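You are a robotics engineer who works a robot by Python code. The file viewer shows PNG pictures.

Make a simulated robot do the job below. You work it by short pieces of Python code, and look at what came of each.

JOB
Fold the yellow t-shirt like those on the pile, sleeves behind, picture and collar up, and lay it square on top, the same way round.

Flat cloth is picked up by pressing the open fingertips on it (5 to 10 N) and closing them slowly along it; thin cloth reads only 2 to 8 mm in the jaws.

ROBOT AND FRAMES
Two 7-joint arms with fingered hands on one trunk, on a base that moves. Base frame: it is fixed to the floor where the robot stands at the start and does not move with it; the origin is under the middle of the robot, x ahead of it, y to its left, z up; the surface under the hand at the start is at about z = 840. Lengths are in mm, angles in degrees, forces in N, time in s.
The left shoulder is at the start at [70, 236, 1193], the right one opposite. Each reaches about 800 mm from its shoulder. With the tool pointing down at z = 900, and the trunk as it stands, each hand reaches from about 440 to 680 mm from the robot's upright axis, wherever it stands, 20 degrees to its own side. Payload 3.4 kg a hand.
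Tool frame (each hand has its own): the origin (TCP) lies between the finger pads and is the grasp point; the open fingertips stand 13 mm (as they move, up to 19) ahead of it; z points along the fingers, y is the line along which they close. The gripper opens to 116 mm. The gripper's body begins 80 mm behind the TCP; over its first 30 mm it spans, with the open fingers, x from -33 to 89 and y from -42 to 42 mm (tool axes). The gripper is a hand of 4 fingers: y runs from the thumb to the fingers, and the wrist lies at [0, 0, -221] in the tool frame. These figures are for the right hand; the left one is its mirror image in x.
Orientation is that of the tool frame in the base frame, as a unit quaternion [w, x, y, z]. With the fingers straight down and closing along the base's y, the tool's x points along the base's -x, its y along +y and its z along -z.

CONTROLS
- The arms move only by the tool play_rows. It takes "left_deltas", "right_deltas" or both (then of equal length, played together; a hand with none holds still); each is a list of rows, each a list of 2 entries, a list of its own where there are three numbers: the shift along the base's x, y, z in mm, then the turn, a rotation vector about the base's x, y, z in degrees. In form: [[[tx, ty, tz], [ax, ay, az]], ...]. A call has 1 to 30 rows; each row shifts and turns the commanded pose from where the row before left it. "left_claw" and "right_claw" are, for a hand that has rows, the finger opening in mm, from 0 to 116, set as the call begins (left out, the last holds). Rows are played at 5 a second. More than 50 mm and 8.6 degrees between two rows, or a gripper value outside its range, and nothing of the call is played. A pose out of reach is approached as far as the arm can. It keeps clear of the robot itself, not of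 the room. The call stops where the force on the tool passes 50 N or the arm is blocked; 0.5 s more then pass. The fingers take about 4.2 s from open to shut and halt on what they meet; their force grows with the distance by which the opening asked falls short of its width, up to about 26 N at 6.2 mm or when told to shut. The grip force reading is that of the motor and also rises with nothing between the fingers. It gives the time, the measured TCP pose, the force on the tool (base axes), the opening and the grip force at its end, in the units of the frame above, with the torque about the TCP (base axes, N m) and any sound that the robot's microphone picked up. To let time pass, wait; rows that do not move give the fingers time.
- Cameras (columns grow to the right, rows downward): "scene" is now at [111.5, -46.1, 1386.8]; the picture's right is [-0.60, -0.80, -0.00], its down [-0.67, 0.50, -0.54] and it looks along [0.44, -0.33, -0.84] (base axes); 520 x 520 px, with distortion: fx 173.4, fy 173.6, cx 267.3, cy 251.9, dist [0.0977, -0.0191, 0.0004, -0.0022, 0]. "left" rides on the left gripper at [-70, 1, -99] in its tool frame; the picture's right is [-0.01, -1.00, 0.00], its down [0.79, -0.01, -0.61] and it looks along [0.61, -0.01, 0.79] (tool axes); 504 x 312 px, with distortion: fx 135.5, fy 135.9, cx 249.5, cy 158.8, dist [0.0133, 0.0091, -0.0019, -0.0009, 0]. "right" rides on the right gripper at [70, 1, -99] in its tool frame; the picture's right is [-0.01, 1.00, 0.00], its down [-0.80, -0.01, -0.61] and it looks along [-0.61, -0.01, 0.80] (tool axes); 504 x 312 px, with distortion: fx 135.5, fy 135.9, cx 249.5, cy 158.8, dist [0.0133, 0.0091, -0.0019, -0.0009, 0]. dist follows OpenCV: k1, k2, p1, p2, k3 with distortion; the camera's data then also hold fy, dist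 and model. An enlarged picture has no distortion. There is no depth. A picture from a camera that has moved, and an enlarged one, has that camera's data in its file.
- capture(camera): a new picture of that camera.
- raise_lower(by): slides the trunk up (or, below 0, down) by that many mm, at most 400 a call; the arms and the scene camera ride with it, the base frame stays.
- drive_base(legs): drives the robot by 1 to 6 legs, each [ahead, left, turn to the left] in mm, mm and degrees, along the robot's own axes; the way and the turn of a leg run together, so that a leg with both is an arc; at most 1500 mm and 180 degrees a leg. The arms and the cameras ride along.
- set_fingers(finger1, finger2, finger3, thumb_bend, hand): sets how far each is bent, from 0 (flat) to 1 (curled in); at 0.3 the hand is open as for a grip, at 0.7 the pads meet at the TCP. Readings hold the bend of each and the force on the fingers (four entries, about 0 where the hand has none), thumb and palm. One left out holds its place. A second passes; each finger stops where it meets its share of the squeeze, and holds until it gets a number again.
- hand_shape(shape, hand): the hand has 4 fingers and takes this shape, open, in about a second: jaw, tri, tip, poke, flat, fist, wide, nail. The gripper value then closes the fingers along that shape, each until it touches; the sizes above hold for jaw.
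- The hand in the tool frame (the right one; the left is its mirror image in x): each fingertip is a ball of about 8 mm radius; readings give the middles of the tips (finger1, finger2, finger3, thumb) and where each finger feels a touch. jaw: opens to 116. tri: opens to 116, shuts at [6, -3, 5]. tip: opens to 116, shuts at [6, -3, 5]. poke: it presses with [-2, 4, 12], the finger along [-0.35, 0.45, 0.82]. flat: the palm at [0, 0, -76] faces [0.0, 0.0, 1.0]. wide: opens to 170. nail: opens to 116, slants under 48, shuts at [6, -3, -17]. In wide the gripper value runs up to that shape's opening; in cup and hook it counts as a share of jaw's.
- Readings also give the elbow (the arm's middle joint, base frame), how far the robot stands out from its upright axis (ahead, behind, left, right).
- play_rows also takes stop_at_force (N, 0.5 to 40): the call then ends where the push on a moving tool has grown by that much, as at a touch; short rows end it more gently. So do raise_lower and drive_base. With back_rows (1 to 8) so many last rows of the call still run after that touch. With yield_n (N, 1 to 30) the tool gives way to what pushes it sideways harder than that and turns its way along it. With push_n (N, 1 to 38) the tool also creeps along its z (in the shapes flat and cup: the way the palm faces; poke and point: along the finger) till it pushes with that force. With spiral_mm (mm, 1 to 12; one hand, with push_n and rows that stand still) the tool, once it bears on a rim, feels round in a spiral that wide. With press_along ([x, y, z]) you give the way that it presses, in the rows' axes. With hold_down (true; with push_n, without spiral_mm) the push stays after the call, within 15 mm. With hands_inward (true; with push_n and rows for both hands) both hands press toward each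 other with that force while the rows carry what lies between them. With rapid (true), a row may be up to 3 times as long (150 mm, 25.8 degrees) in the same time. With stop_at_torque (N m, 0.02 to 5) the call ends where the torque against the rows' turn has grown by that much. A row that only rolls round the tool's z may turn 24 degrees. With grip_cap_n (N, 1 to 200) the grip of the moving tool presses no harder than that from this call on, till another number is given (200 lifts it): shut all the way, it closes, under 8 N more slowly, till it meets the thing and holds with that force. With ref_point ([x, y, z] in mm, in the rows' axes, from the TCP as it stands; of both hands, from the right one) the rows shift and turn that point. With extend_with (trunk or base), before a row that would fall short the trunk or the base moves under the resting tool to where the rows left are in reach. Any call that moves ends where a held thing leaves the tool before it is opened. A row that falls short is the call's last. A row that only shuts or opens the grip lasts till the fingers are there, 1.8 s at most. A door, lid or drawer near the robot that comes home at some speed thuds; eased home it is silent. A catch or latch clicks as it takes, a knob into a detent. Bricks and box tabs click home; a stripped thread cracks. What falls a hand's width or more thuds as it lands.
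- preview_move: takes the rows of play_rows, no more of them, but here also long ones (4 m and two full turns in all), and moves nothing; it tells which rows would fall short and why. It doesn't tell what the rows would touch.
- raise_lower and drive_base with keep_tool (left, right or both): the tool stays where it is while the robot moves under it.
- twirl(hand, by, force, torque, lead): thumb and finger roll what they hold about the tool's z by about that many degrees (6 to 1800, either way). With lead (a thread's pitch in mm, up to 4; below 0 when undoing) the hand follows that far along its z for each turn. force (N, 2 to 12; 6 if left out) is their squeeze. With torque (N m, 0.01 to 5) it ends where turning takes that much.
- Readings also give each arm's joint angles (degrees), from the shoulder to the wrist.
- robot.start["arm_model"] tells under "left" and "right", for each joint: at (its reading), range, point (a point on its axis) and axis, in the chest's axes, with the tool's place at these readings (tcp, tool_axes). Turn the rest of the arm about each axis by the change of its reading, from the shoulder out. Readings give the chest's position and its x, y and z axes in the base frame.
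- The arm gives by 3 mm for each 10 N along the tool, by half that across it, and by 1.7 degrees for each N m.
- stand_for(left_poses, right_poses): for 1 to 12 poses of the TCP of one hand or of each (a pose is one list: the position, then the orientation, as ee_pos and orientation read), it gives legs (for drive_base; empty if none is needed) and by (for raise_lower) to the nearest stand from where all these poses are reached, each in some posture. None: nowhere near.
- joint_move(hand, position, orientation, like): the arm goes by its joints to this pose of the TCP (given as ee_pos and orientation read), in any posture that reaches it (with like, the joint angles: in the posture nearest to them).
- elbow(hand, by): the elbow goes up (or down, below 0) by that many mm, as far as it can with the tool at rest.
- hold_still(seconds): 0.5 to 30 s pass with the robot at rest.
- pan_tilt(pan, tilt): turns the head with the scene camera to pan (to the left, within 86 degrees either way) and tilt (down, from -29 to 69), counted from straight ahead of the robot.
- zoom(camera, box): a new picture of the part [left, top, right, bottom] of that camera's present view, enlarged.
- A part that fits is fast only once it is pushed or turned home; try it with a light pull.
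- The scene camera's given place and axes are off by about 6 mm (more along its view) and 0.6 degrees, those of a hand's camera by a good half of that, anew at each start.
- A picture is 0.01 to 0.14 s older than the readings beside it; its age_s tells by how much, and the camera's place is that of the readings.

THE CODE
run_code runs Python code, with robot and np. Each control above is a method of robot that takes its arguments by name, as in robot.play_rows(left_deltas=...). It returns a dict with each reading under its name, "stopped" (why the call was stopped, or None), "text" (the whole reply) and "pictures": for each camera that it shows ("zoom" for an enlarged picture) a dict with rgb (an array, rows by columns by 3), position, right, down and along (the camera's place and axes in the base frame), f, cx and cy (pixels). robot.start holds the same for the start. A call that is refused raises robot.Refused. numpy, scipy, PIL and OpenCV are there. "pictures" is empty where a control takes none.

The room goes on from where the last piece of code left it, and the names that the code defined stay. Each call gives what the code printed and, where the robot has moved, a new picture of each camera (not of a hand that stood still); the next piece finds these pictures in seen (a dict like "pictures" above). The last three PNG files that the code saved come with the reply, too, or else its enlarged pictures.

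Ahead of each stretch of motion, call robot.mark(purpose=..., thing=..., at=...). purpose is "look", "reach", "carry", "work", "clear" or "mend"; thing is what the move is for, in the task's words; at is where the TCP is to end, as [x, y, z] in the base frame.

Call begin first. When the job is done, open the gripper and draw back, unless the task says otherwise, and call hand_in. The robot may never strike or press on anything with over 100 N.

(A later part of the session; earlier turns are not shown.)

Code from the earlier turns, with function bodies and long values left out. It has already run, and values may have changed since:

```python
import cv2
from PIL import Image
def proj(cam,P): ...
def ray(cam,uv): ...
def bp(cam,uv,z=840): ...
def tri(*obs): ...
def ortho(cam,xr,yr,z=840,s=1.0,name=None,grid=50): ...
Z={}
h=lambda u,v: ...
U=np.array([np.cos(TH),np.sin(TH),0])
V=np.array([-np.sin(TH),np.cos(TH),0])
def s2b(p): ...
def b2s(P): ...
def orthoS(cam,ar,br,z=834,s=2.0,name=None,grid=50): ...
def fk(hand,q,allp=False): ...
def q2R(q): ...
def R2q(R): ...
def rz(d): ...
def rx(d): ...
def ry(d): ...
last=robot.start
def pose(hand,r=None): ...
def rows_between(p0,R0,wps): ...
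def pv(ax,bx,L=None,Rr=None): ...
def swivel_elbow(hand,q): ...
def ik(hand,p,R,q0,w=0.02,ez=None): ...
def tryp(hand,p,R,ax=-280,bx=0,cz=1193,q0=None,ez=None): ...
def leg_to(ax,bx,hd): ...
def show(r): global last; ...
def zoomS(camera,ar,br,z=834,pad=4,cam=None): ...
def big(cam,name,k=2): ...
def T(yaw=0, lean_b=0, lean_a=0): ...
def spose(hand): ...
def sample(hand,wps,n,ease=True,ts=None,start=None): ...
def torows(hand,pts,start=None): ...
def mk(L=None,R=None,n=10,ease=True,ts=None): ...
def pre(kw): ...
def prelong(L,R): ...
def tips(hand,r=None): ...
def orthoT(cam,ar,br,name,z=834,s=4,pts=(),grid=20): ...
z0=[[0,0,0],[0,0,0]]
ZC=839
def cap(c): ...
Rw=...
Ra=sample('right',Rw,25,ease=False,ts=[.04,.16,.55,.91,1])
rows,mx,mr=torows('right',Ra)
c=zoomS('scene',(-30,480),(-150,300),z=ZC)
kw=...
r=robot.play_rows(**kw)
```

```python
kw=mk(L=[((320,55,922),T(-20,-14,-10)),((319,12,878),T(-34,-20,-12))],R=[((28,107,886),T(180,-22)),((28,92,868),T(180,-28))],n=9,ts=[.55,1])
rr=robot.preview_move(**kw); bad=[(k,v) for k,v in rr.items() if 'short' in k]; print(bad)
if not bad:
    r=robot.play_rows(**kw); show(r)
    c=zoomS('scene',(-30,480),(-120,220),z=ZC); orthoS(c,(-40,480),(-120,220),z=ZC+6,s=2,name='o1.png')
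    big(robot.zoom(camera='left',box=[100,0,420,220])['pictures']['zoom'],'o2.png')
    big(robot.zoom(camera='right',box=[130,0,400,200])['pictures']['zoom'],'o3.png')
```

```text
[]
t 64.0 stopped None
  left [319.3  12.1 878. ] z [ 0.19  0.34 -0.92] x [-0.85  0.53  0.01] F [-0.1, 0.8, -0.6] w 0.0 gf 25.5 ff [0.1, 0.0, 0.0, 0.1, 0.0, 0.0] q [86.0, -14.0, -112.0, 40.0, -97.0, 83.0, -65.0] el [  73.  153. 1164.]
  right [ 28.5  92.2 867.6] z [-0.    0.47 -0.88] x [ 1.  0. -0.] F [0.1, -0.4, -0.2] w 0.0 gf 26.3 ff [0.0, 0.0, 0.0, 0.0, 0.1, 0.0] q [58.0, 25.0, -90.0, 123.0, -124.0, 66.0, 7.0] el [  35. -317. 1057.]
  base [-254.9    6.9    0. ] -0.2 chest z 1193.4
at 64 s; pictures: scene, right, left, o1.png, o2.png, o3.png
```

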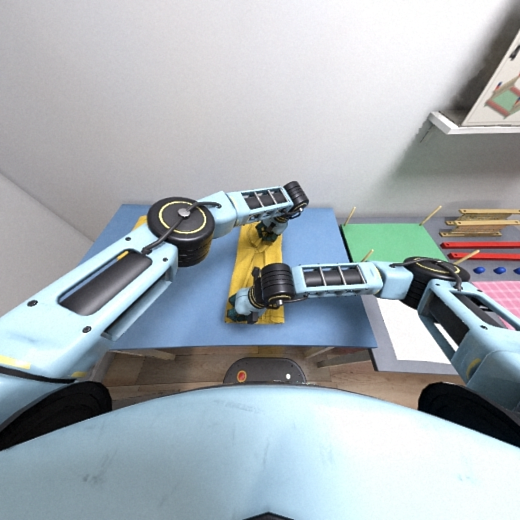

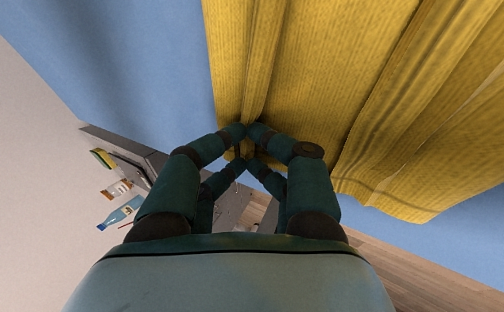

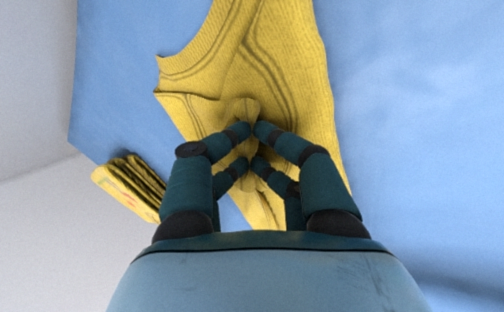

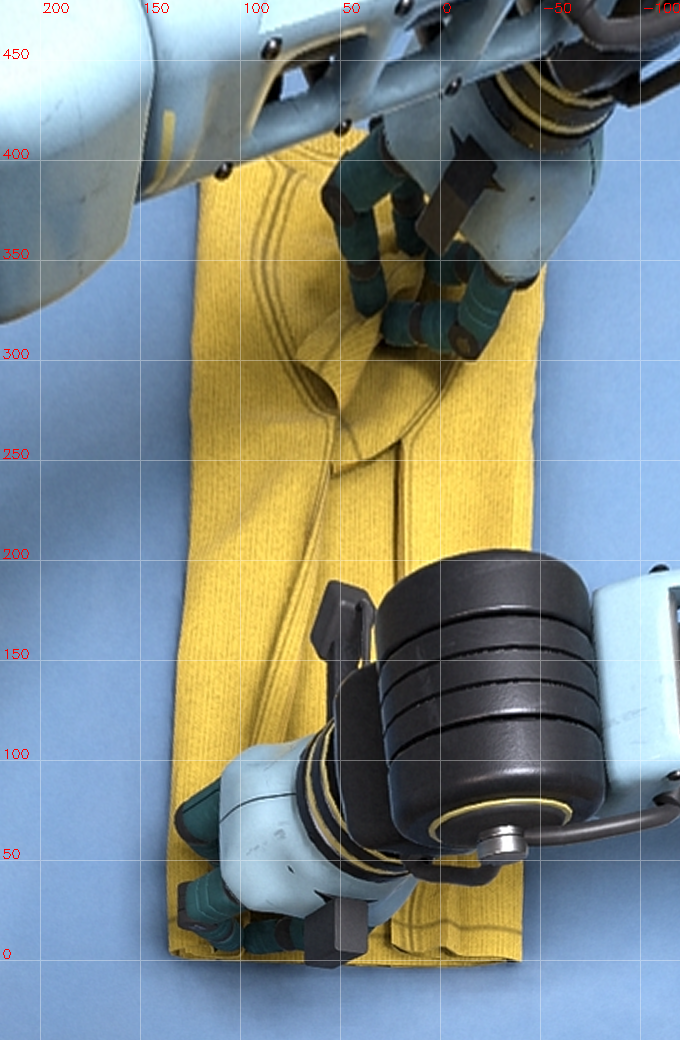

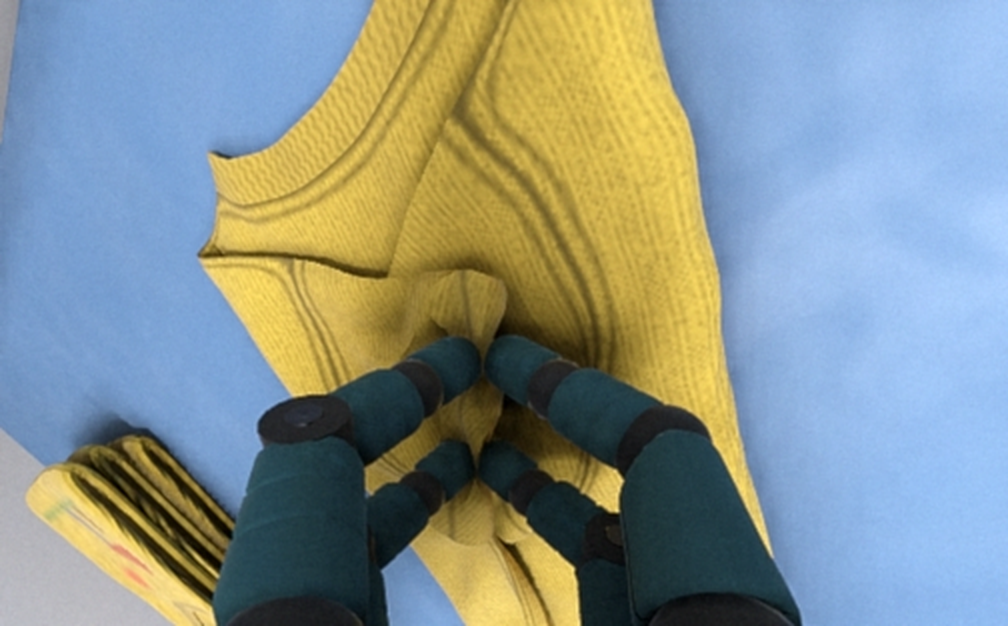

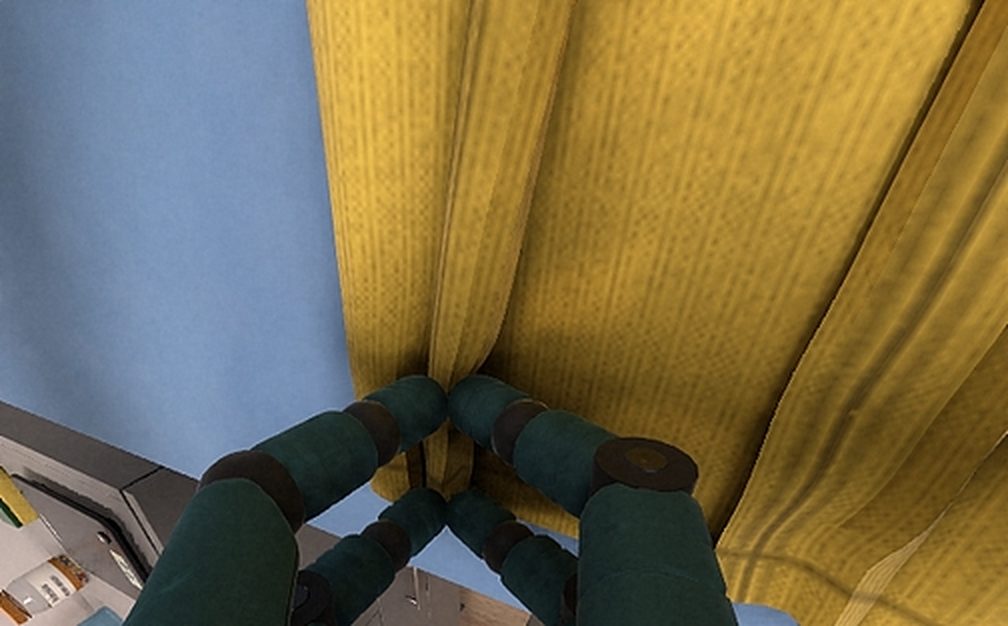

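```python
robot.mark(purpose='clear',thing='left side of the yellow t-shirt',at=s2b([305,-15,890]).round().tolist())
kw=mk(L=[((320,14,874),T(-34,-18,-12)),((313,3,875),T(-34,-15,-12)),((296,-24,880),T(-34,-8,-12))],R=[((28,92,868),T(180,-27)),((28,80,870),T(180,-22)),((28,52,876),T(180,-12))],n=9,ts=[.22,.6,1],ease=False)
rr=robot.preview_move(**kw); bad=[(k,v) for k,v in rr.items() if 'short' in k]; print(bad)
if not bad:
    r=robot.play_rows(**kw,left_claw=28,right_claw=28); show(r)
    c=zoomS('scene',(-30,480),(-120,220),z=ZC); orthoS(c,(-40,480),(-120,220),z=ZC+6,s=2,name='o1.png')
    big(robot.zoom(camera='left',box=[100,0,420,220])['pictures']['zoom'],'o2.png')
    big(robot.zoom(camera='right',box=[110,0,400,200])['pictures']['zoom'],'o3.png')
```

```text
[]
t 66.4 stopped None
  left [295.  -24.1 880.7] z [ 0.21  0.14 -0.97] x [-0.83  0.56 -0.09] F [0.0, 0.7, -0.3] w 27.0 gf 0.0 ff [0.1, 0.0, 0.1, 0.0, 0.1, 0.1] q [88.0, -6.0, -108.0, 57.0, -96.0, 76.0, -57.0] el [  84.  191. 1176.]
  right [ 27.9  52.5 876.3] z [-0.    0.21 -0.98] x [ 1.  0. -0.] F [0.0, 0.1, -0.1] w 28.9 gf 0.1 ff [0.1, 0.1, 0.0, 0.0, 0.0, 0.1] q [65.0, 21.0, -90.0, 122.0, -117.0, 83.0, 10.0] el [  54. -297. 1080.]
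  base [-254.9    6.9    0. ] -0.2 chest z 1193.4
at 66 s; pictures: scene, right, left, o1.png, o2.png, o3.png
```

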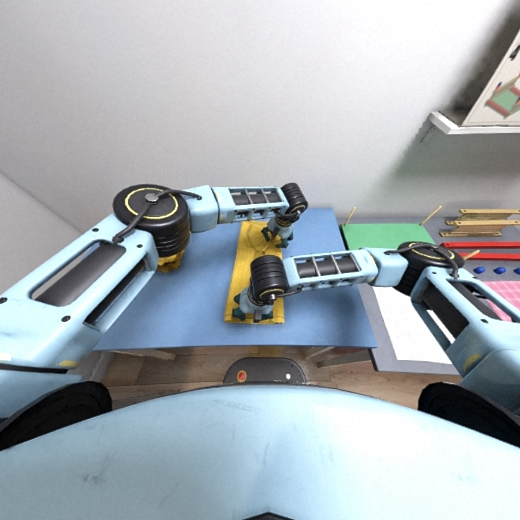

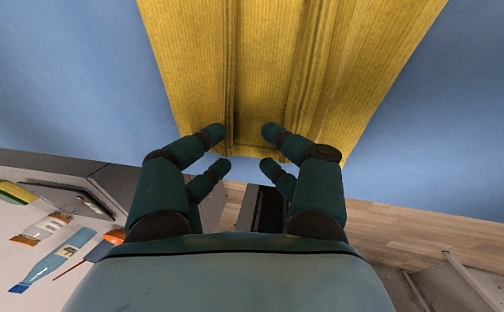

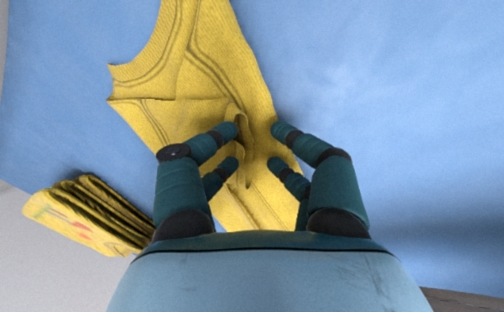

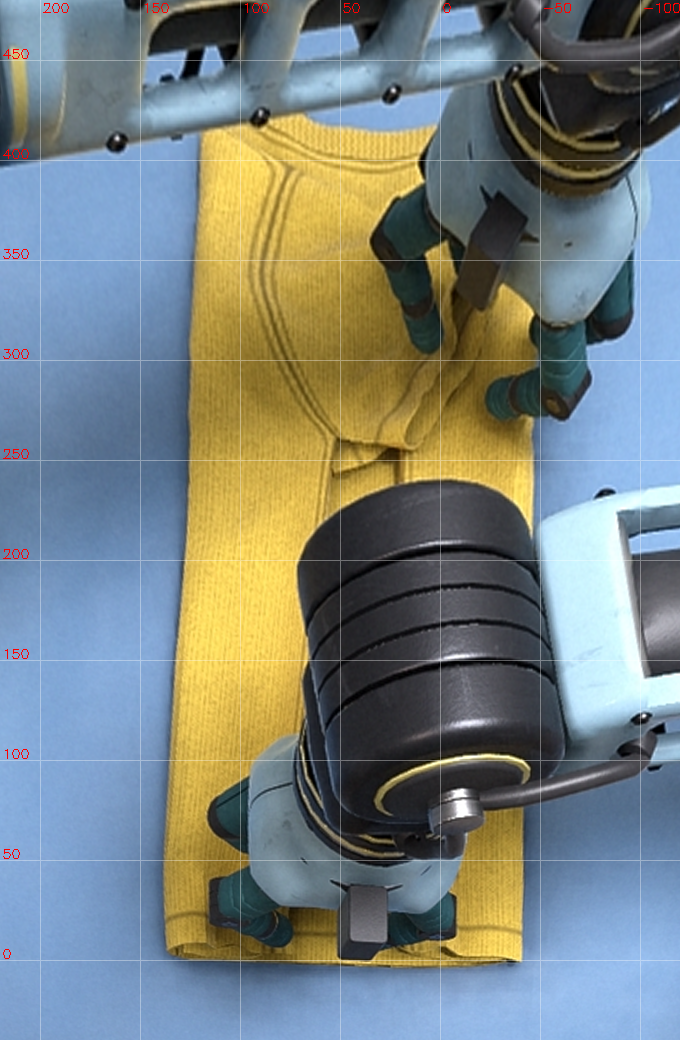

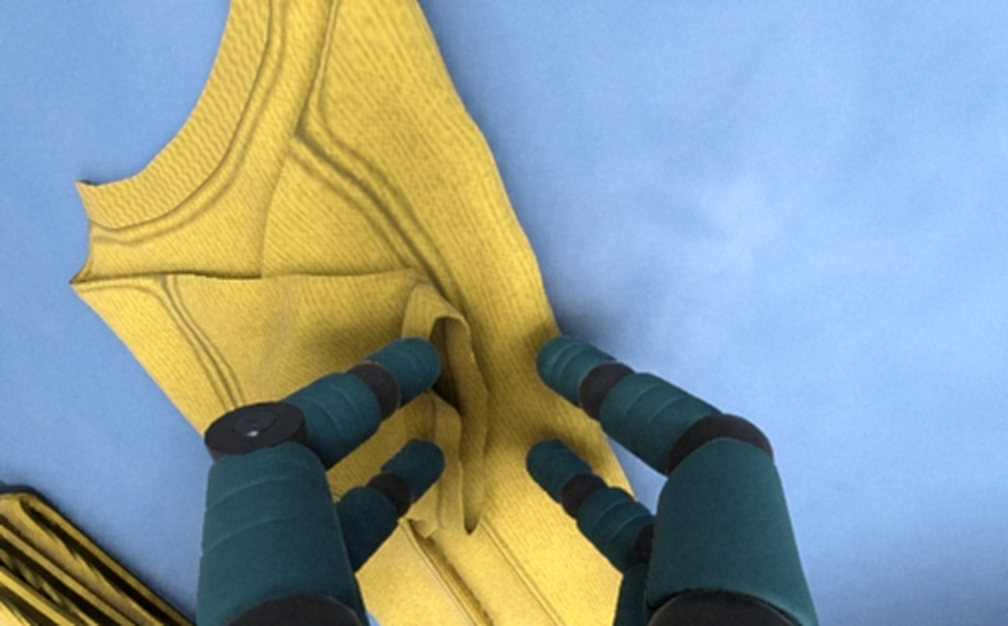

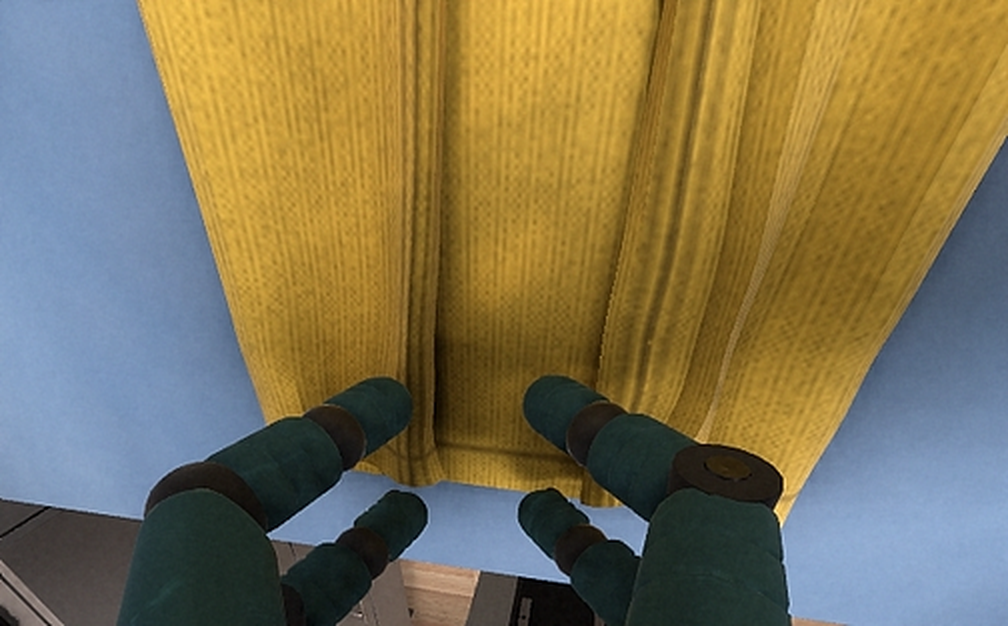

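```python
def prew(L,R,n=24,ts=None,extraL=(),extraR=()):
    La=sample('left',L,n,False,ts); Ra=sample('right',R,n,False,ts)
    prelong(La+list(extraL),Ra+list(extraR))
for sep,ln in ((128,0),(128,3),(128,6),(128,10),(140,0)):
    bl,br=46+sep/2,46-sep/2
    print(sep,ln,end=' ')
    prew([((280,20,925),T(-10,0,-8)),((150,150,930),T(50,ln)),((23,bl,880),T(90,ln))],[((28,30,900),T(165,-8)),((25,-25,900),T(120,-ln)),((23,br,880),T(90,-ln))],n=20,ts=[.2,.65,1],
         extraL=[((23,bl,857),T(90,ln)),((220,bl-5,1060),T(90,ln)),((330,bl-10,950),T(90,ln))],extraR=[((23,br,857),T(90,-ln)),((220,br-5,1060),T(90,-ln)),((330,br-10,950),T(90,-ln))])
```

```text
128 0 ok
128 3 ok
128 6 ok
128 10 ok
140 0 ok
at 66 s; pictures: scene
```

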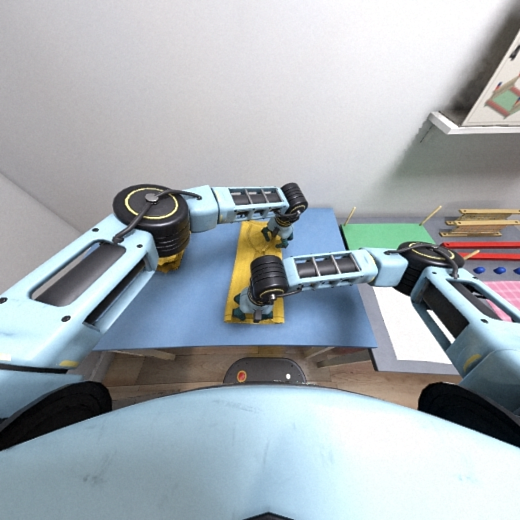

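```python
for sep,ln in ((40,0),(80,0),(100,0),(115,0)):
    bl,br=46+sep/2,46-sep/2
    print(sep,ln,end=' ')
    prew([((280,20,925),T(-10,0,-8)),((150,150,930),T(50,ln)),((23,bl,880),T(90,ln))],[((28,30,900),T(165,-8)),((25,-25,900),T(120,-ln)),((23,br,880),T(90,-ln))],n=20,ts=[.2,.65,1])
c=robot.zoom(camera='scene',box=[205,235,325,335])['pictures']['zoom']
im=cv2.resize(c['rgb'],None,fx=2,fy=2,interpolation=cv2.INTER_CUBIC)
p,R=pose('right')
for x in (-33,-50,-65,-80):
    for z in (-110,-140,-170):
        uv=proj(c,p+R@np.array([x,0,z]))*2; cv2.circle(im,tuple(uv.astype(int)),4,(255,0,0),-1); cv2.putText(im,f'{x},{z}',tuple(uv.astype(int)+[6,4]),0,0.45,(255,0,0),1)
Image.fromarray(im).save('o1.png')
c=Z['g1']; im=cv2.resize(c['rgb'],None,fx=2,fy=2,interpolation=cv2.INTER_CUBIC)
c=Z['b2']; im=cv2.resize(c['rgb'],None,fx=2,fy=2,interpolation=cv2.INTER_CUBIC)
p,R=pose('left',robot.start)
for x in (33,50,65,80):
    for z in (-110,-140,-170):
        uv=proj(c,p+R@np.array([x,0,z]))*2; cv2.circle(im,tuple(uv.astype(int)),3,(255,0,0),-1); cv2.putText(im,f'{x},{z}',tuple(uv.astype(int)+[6,4]),0,0.35,(255,0,0),1)
Image.fromarray(im[:400,300:760]).resize((920,800)).save('o2.png')
```

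```text
40 0 [('left hand would fall short', 'row 20 (row 20: the arm would meet the other arm; short by 22.0 mm and 4.0 degrees; the last pose is in reach with the trunk moved by -250.0 mm; with extend_with the robot looks for a place from which the rows are in reach)'), ('right hand would fall short', 'row 20 (row 20: the arm would meet the other arm; short by 7.0 mm and 2.0 degrees; another posture of the arm reaches the last pose; with extend_with the robot looks for a place from which the rows are in reach)')]
80 0 ok
100 0 ok
115 0 ok
at 66 s; pictures: scene, o1.png, o2.png
```

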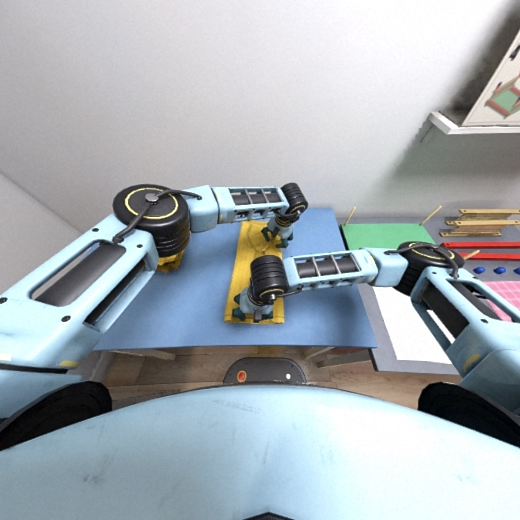

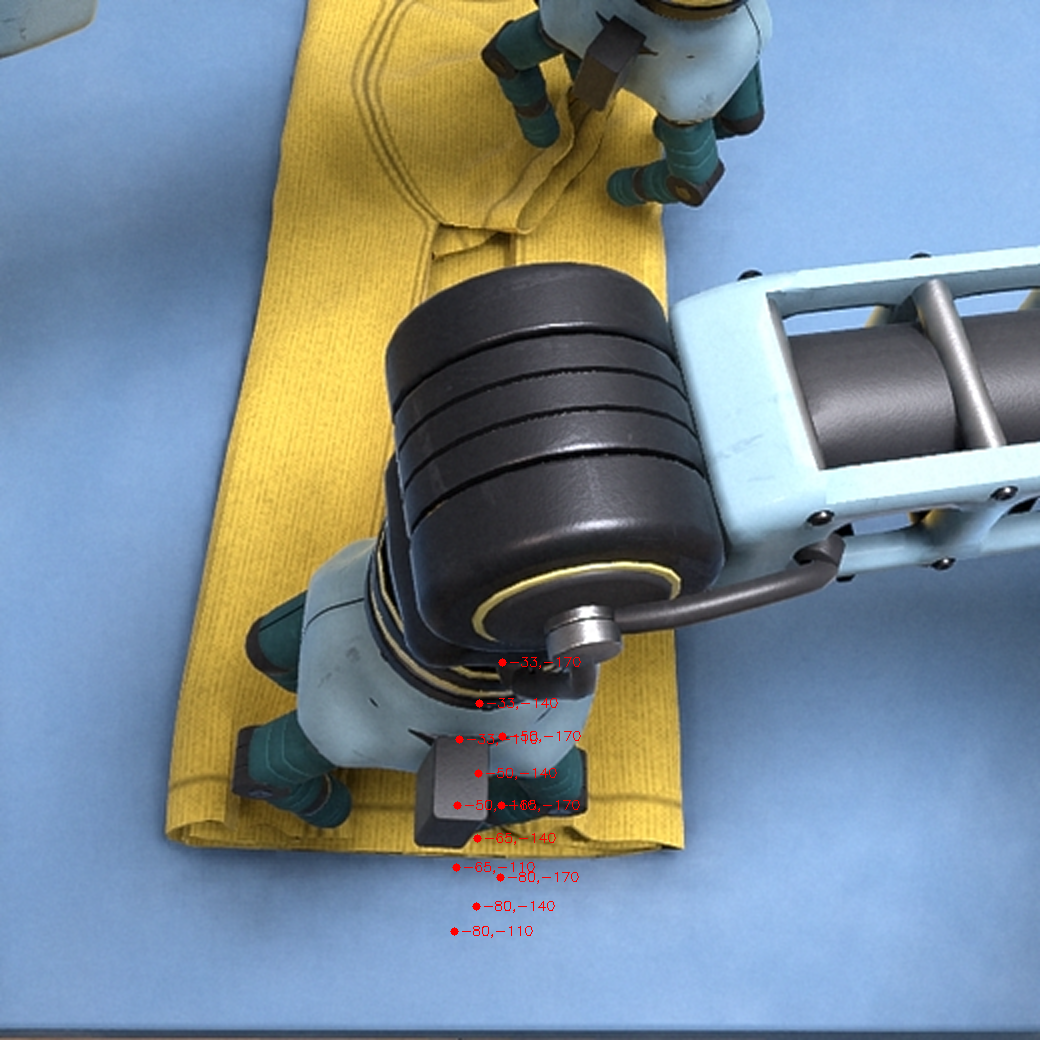

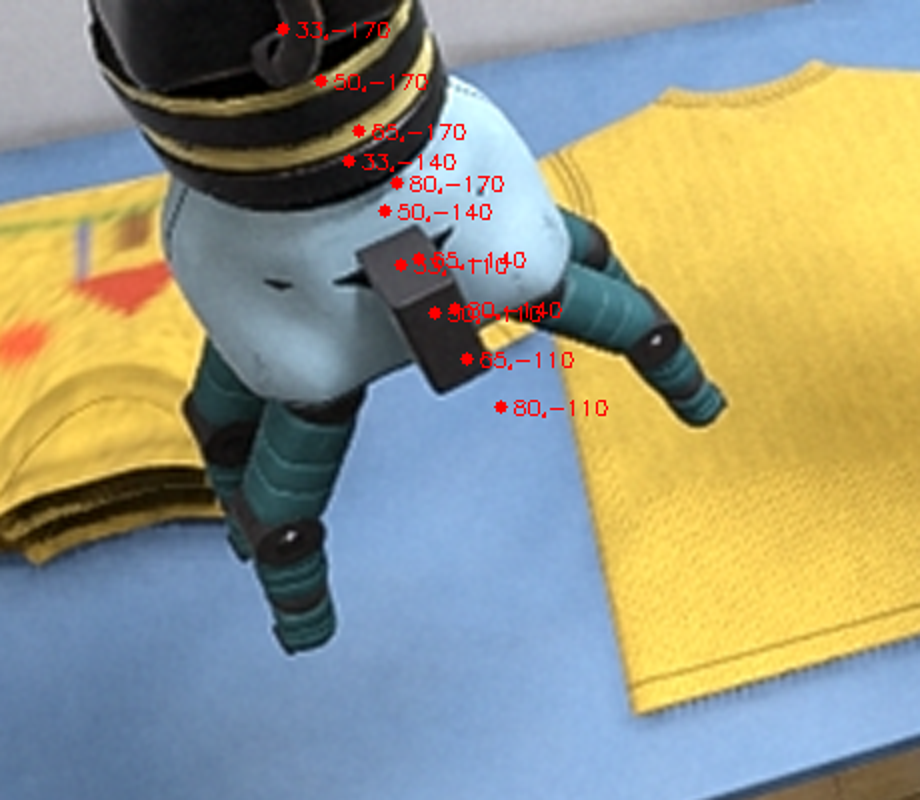

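```python
robot.mark(purpose='reach',thing='hem of the yellow t-shirt',at=s2b([27,110,857]).round().tolist())
kw=mk(L=[((285,-10,915),T(-18,-3,-9)),((150,120,925),T(45,3)),((27,110,884),T(90,2))],R=[((28,35,898),T(168,-8)),((27,-15,900),T(122,-3)),((27,-18,884),T(90,-2))],n=18,ts=[.14,.62,1],ease=False)
rr=robot.preview_move(**kw); bad=[(k,v) for k,v in rr.items() if 'short' in k]; print(bad)
if not bad:
    r=robot.play_rows(**kw,left_claw=34,right_claw=34); show(r)
    orthoT(cap('left'),(-40,130),(20,200),'o1.png',z=844,pts=tips('left'))
    orthoT(cap('right'),(-40,130),(-110,70),'o2.png',z=844,pts=tips('right'))
    c=zoomS('scene',(-30,480),(-120,220),z=ZC); orthoS(c,(-40,480),(-120,220),z=ZC+6,s=2,name='o3.png')
```

```text
[]
t 71.4 stopped None
  left [ 27.4 110.  883.1] z [-0.01 -0.03 -1.  ] x [-0.   -1.    0.03] F [0.0, 0.8, 0.3] w 32.8 gf 0.1 ff [0.0, 0.0, 0.0, 0.0, 0.0, 0.0] q [92.0, 42.0, -112.0, 138.0, -105.0, 73.0, 97.0] el [  36.  410. 1190.]
  right [ 26.9 -18.  884. ] z [-0.    0.03 -1.  ] x [-0.   -1.   -0.03] F [0.2, -0.3, 0.3] w 34.1 gf 0.0 ff [0.1, 0.1, 0.0, 0.0, 0.1, 0.0] q [56.0, 27.0, -81.0, 128.0, -118.0, 100.0, 96.0] el [  29. -326. 1054.]
  base [-254.9    6.9    0. ] -0.2 chest z 1193.5
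at 71 s; pictures: scene, right, left, o1.png, o2.png, o3.png
```

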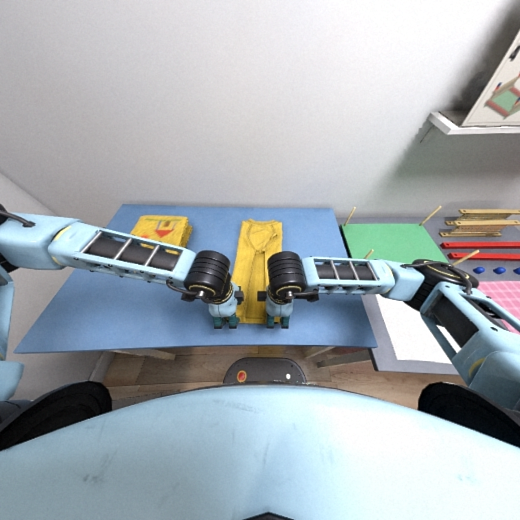

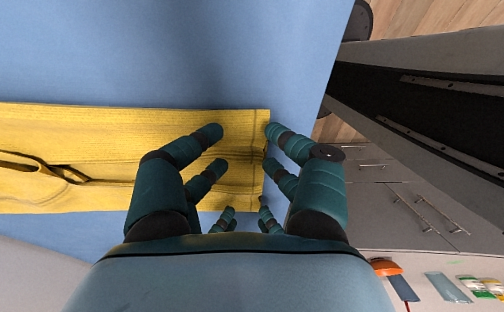

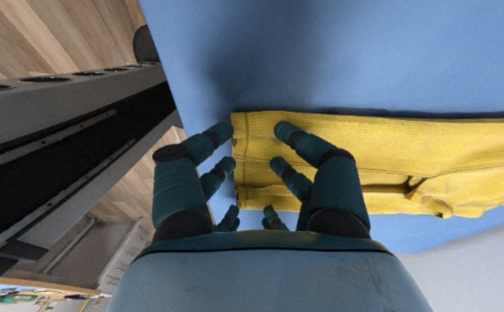

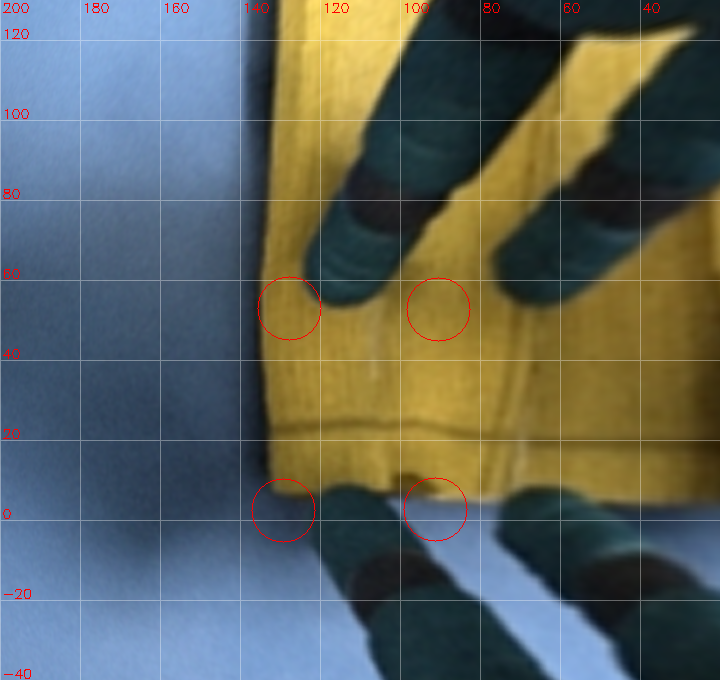

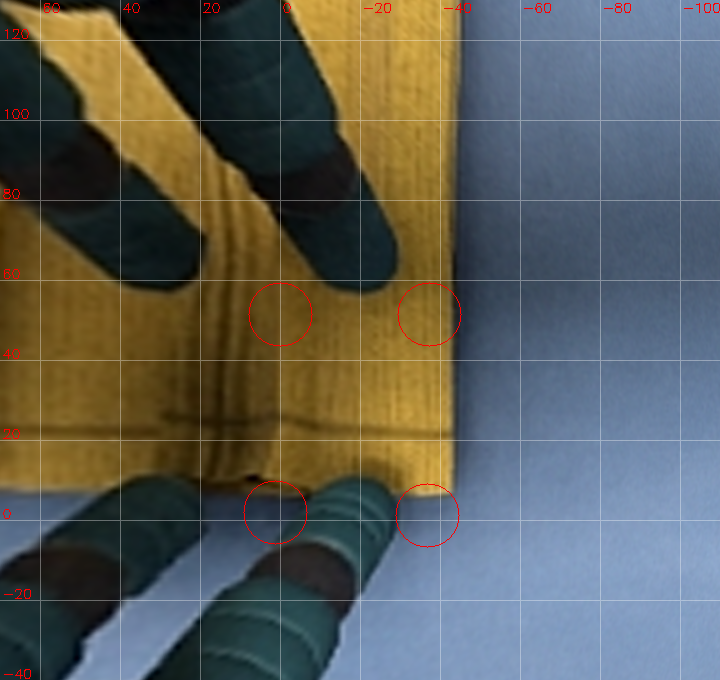

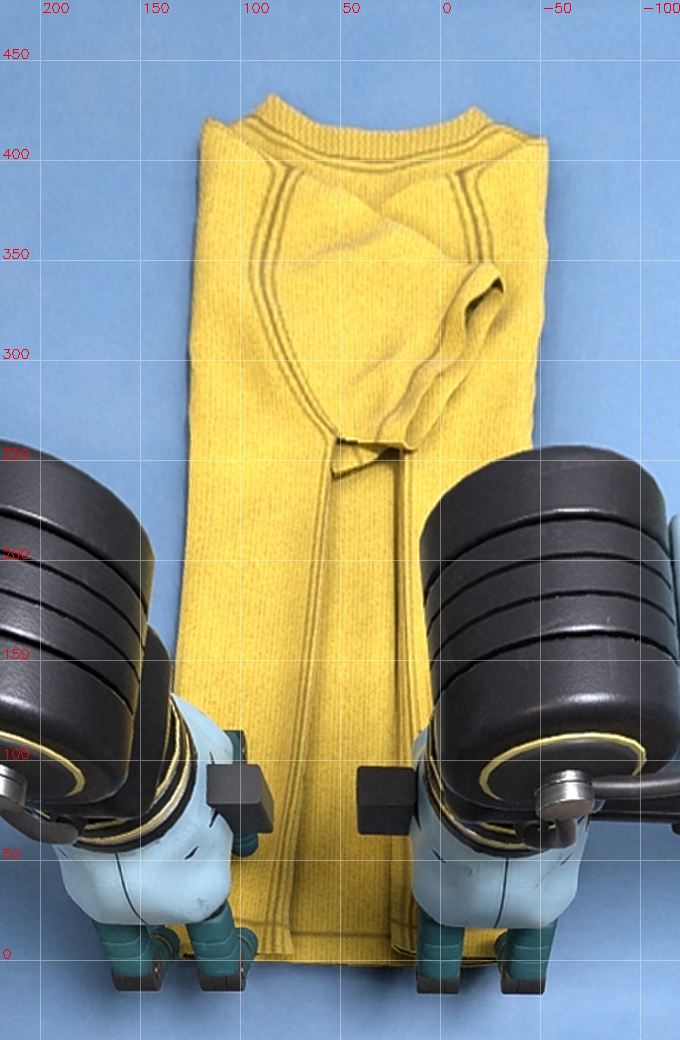

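```python
kw=mk(L=[((32,108,872),T(90,1.5)),((33,107,856.5),T(90,1))],R=[((32,-17,872),T(90,-1.5)),((33,-16,856.5),T(90,-1))],n=4)
r=robot.play_rows(**kw); show(r)
robot.mark(purpose='work',thing='pinch the hem of the yellow t-shirt',at=s2b([47,107,856]).round().tolist())
if min(r['left_force'][2],r['right_force'][2])<4.5:
    r=robot.play_rows(left_deltas=[z0]*2,right_deltas=[z0]*2,push_n=7); show(r)
st=[(U*2.7).round(2).tolist(),[0,0,0]]
r=robot.play_rows(left_deltas=[st]*5+[z0]*3,right_deltas=[st]*5+[z0]*3,left_claw=0,right_claw=0,push_n=7); show(r)
big(robot.zoom(camera='left',box=[170,70,350,210])['pictures']['zoom'],'o1.png')
big(robot.zoom(camera='right',box=[150,70,330,210])['pictures']['zoom'],'o2.png')
big(zoomS('scene',(-20,120),(-70,160),z=850),'o3.png')
```

```text
t 72.5 stopped None
  left [ 32.3 106.9 857.5] z [ 0.   -0.02 -1.  ] x [-0.   -1.    0.02] F [0.4, -0.2, 2.4] w 32.8 gf 0.1 ff [0.0, 0.1, 0.0, 0.0, 0.0, 0.1] q [89.0, 40.0, -114.0, 134.0, -109.0, 72.0, 98.0] el [  43.  398. 1176.]
  right [ 32.7 -16.5 857.6] z [ 0.    0.02 -1.  ] x [-0.   -1.   -0.02] F [-0.3, 0.3, 4.2] w 34.5 gf 0.0 ff [0.0, 0.0, 0.0, 0.0, 0.0, 0.0] q [55.0, 26.0, -84.0, 125.0, -122.0, 98.0, 94.0] el [  26. -323. 1047.]
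  base [-254.9    6.9    0. ] -0.2 chest z 1193.7
t 73.7 stopped None
  left [ 32.3 106.9 856.4] z [ 0.   -0.02 -1.  ] x [-0.   -1.    0.02] F [0.0, 0.1, 4.7] w 32.5 gf 8.3 ff [0.0, 0.0, 0.0, 0.1, 0.0, 0.0] q [88.0, 40.0, -114.0, 134.0, -109.0, 72.0, 98.0] el [  43.  399. 1176.]
  right [ 32.3 -16.2 857.3] z [ 0.    0.02 -1.  ] x [-0.   -1.   -0.02] F [-0.8, -0.8, 7.9] w 33.3 gf 0.2 ff [0.0, 0.0, 0.0, 0.0, 0.1, 0.0] q [55.0, 26.0, -84.0, 124.0, -122.0, 98.0, 94.0] el [  25. -323. 1047.]
  base [-254.9    6.9    0. ] -0.2 chest z 1193.6
t 75.9 stopped None
  left [ 45.4 106.2 854.1] z [-0.   -0.02 -1.  ] x [-0.   -1.    0.02] F [-2.2, 0.8, 6.3] w 17.6 gf 25.9 ff [0.1, 0.1, 0.1, 0.1, 0.0, 0.0] q [88.0, 39.0, -114.0, 131.0, -108.0, 72.0, 95.0] el [  44.  399. 1175.]
  right [ 45.8 -16.5 858.5] z [-0.    0.02 -1.  ] x [-0.   -1.   -0.02] F [-0.4, 1.7, 5.9] w 0.0 gf 25.7 ff [0.0, 0.1, 0.1, 0.0, 0.0, 0.1] q [55.0, 26.0, -83.0, 122.0, -121.0, 98.0, 91.0] el [  27. -323. 1050.]
  base [-254.9    6.9    0. ] -0.2 chest z 1193.5
at 76 s; pictures: scene, right, left, o1.png, o2.png, o3.png
```

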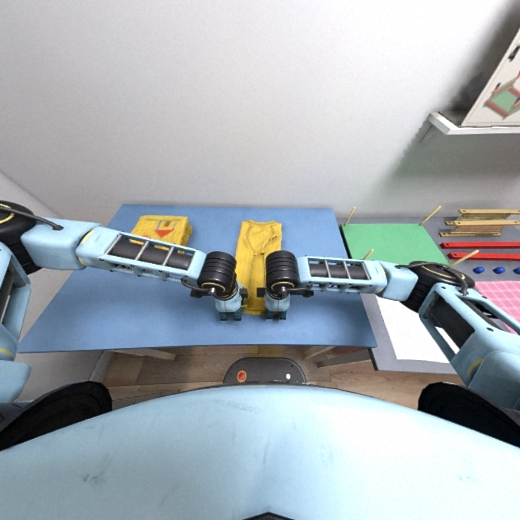

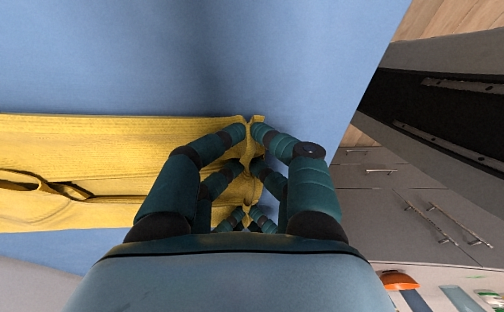

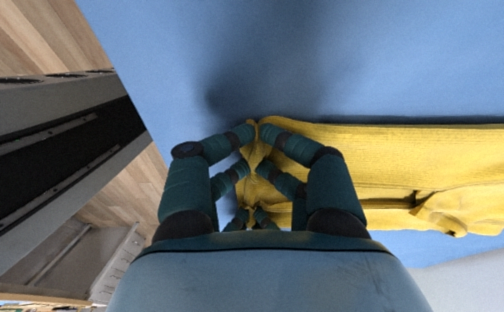

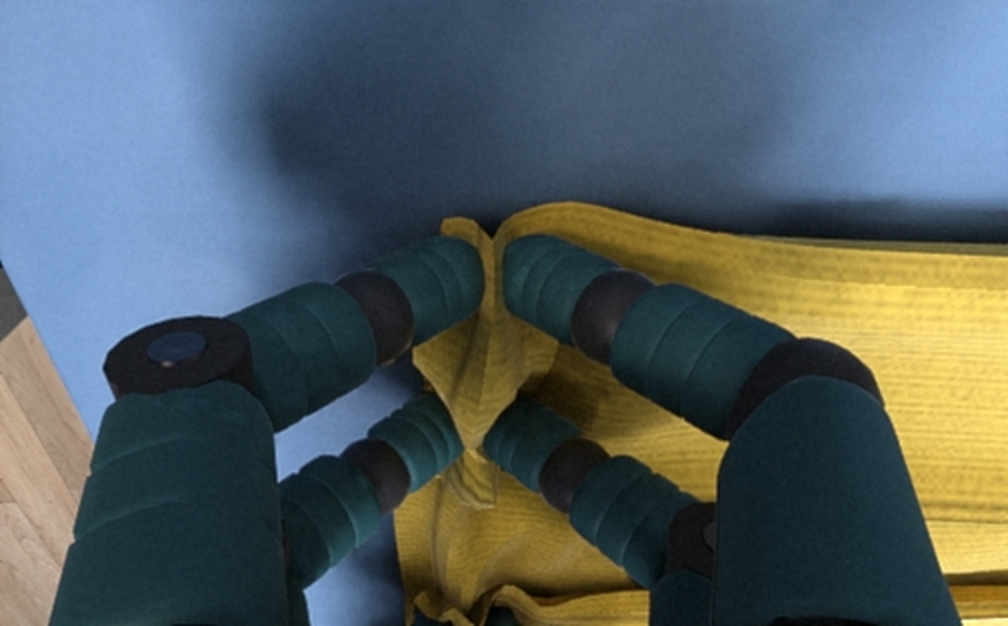

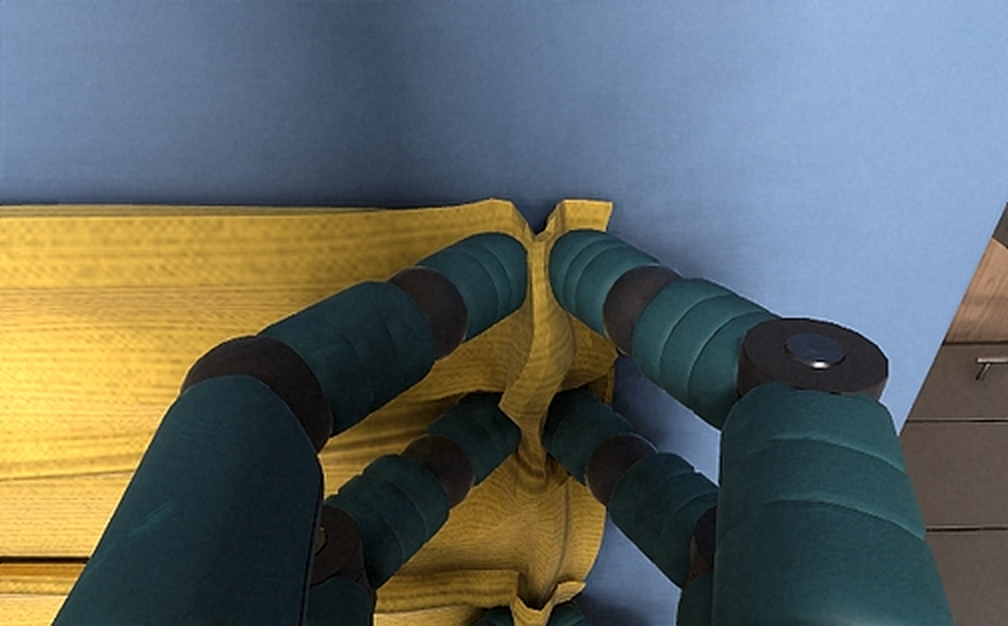

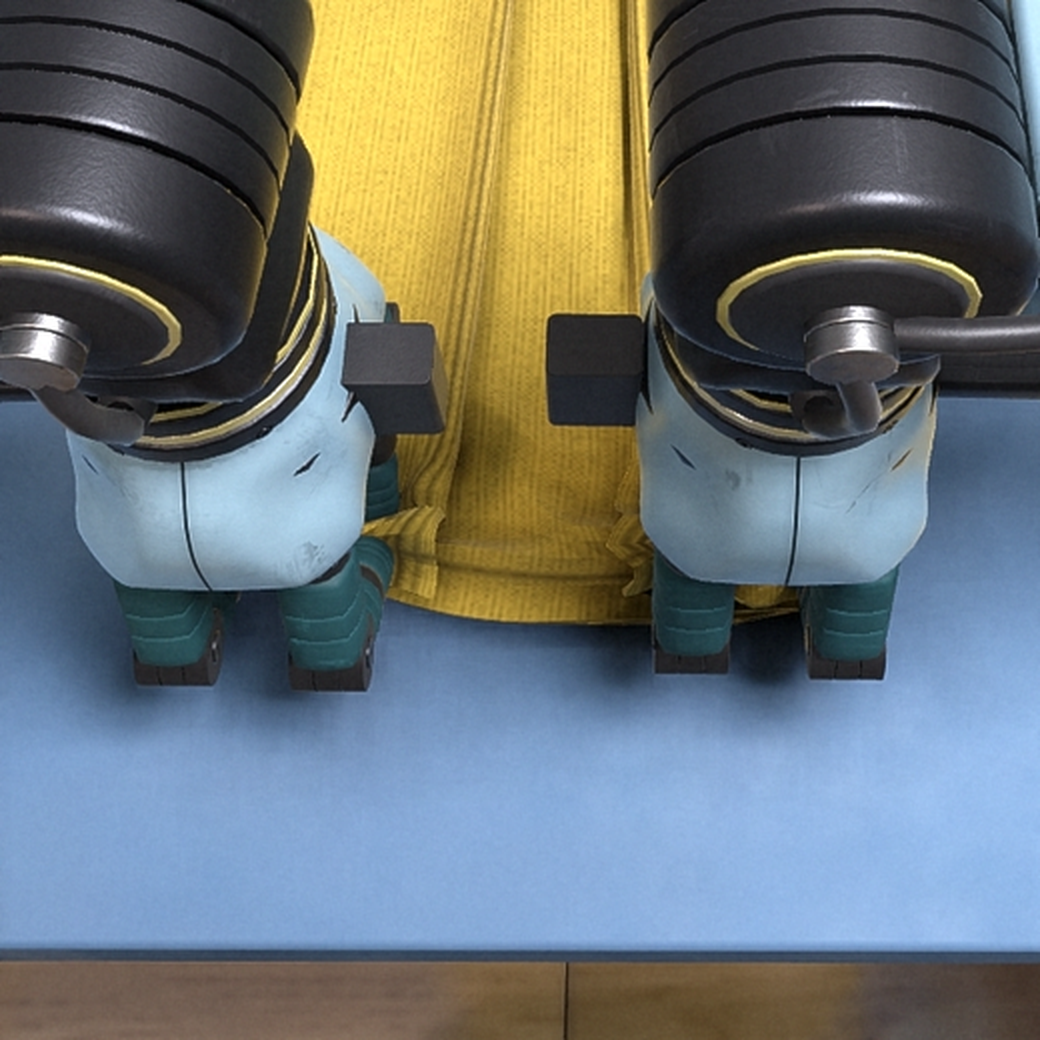

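```python
print(last['left_fingertips'])
robot.mark(purpose='work',thing='fold the yellow t-shirt in half',at=s2b([382,94,880]).round().tolist())
kw=mk(L=[((56,106,880),T(90,1.5)),((110,104,942),T(89.5,2))],R=[((56,-16.5,882),T(90,-1.5)),((109,-19,942),T(89.5,-2))],n=6,ts=[.3,1])
r=robot.play_rows(**kw); show(r)
big(robot.zoom(camera='left',box=[130,70,400,240])['pictures']['zoom'],'o1.png')
big(robot.zoom(camera='right',box=[100,70,370,240])['pictures']['zoom'],'o2.png')
big(zoomS('scene',(20,220),(-70,160),z=900),'o3.png')
```

```text
[[-18.8, 6.0, -0.5], [19.1, 7.6, 0.6], [19.3, -7.9, 1.1], [-19.4, -10.8, 0.2]]
t 77.7 stopped None
  left [110.9 104.  940.1] z [ 0.   -0.04 -1.  ] x [-0.   -1.    0.04] F [0.3, 0.2, -0.9] w 17.3 gf 25.8 ff [0.0, 0.0, 0.0, 0.1, 0.0, 0.0] q [97.0, 41.0, -103.0, 124.0, -90.0, 78.0, 82.0] el [  39.  404. 1214.]
  right [109.6 -19.1 939.8] z [-0.    0.03 -1.  ] x [ 0.   -1.   -0.03] F [-0.2, 0.2, 0.4] w 0.0 gf 26.5 ff [0.0, 0.1, 0.1, 0.0, 0.1, 0.0] q [67.0, 26.0, -75.0, 116.0, -106.0, 101.0, 85.0] el [  55. -321. 1102.]
  base [-254.9    6.9    0. ] -0.2 chest z 1194.0
at 79 s; pictures: scene, right, left, o1.png, o2.png, o3.png
```

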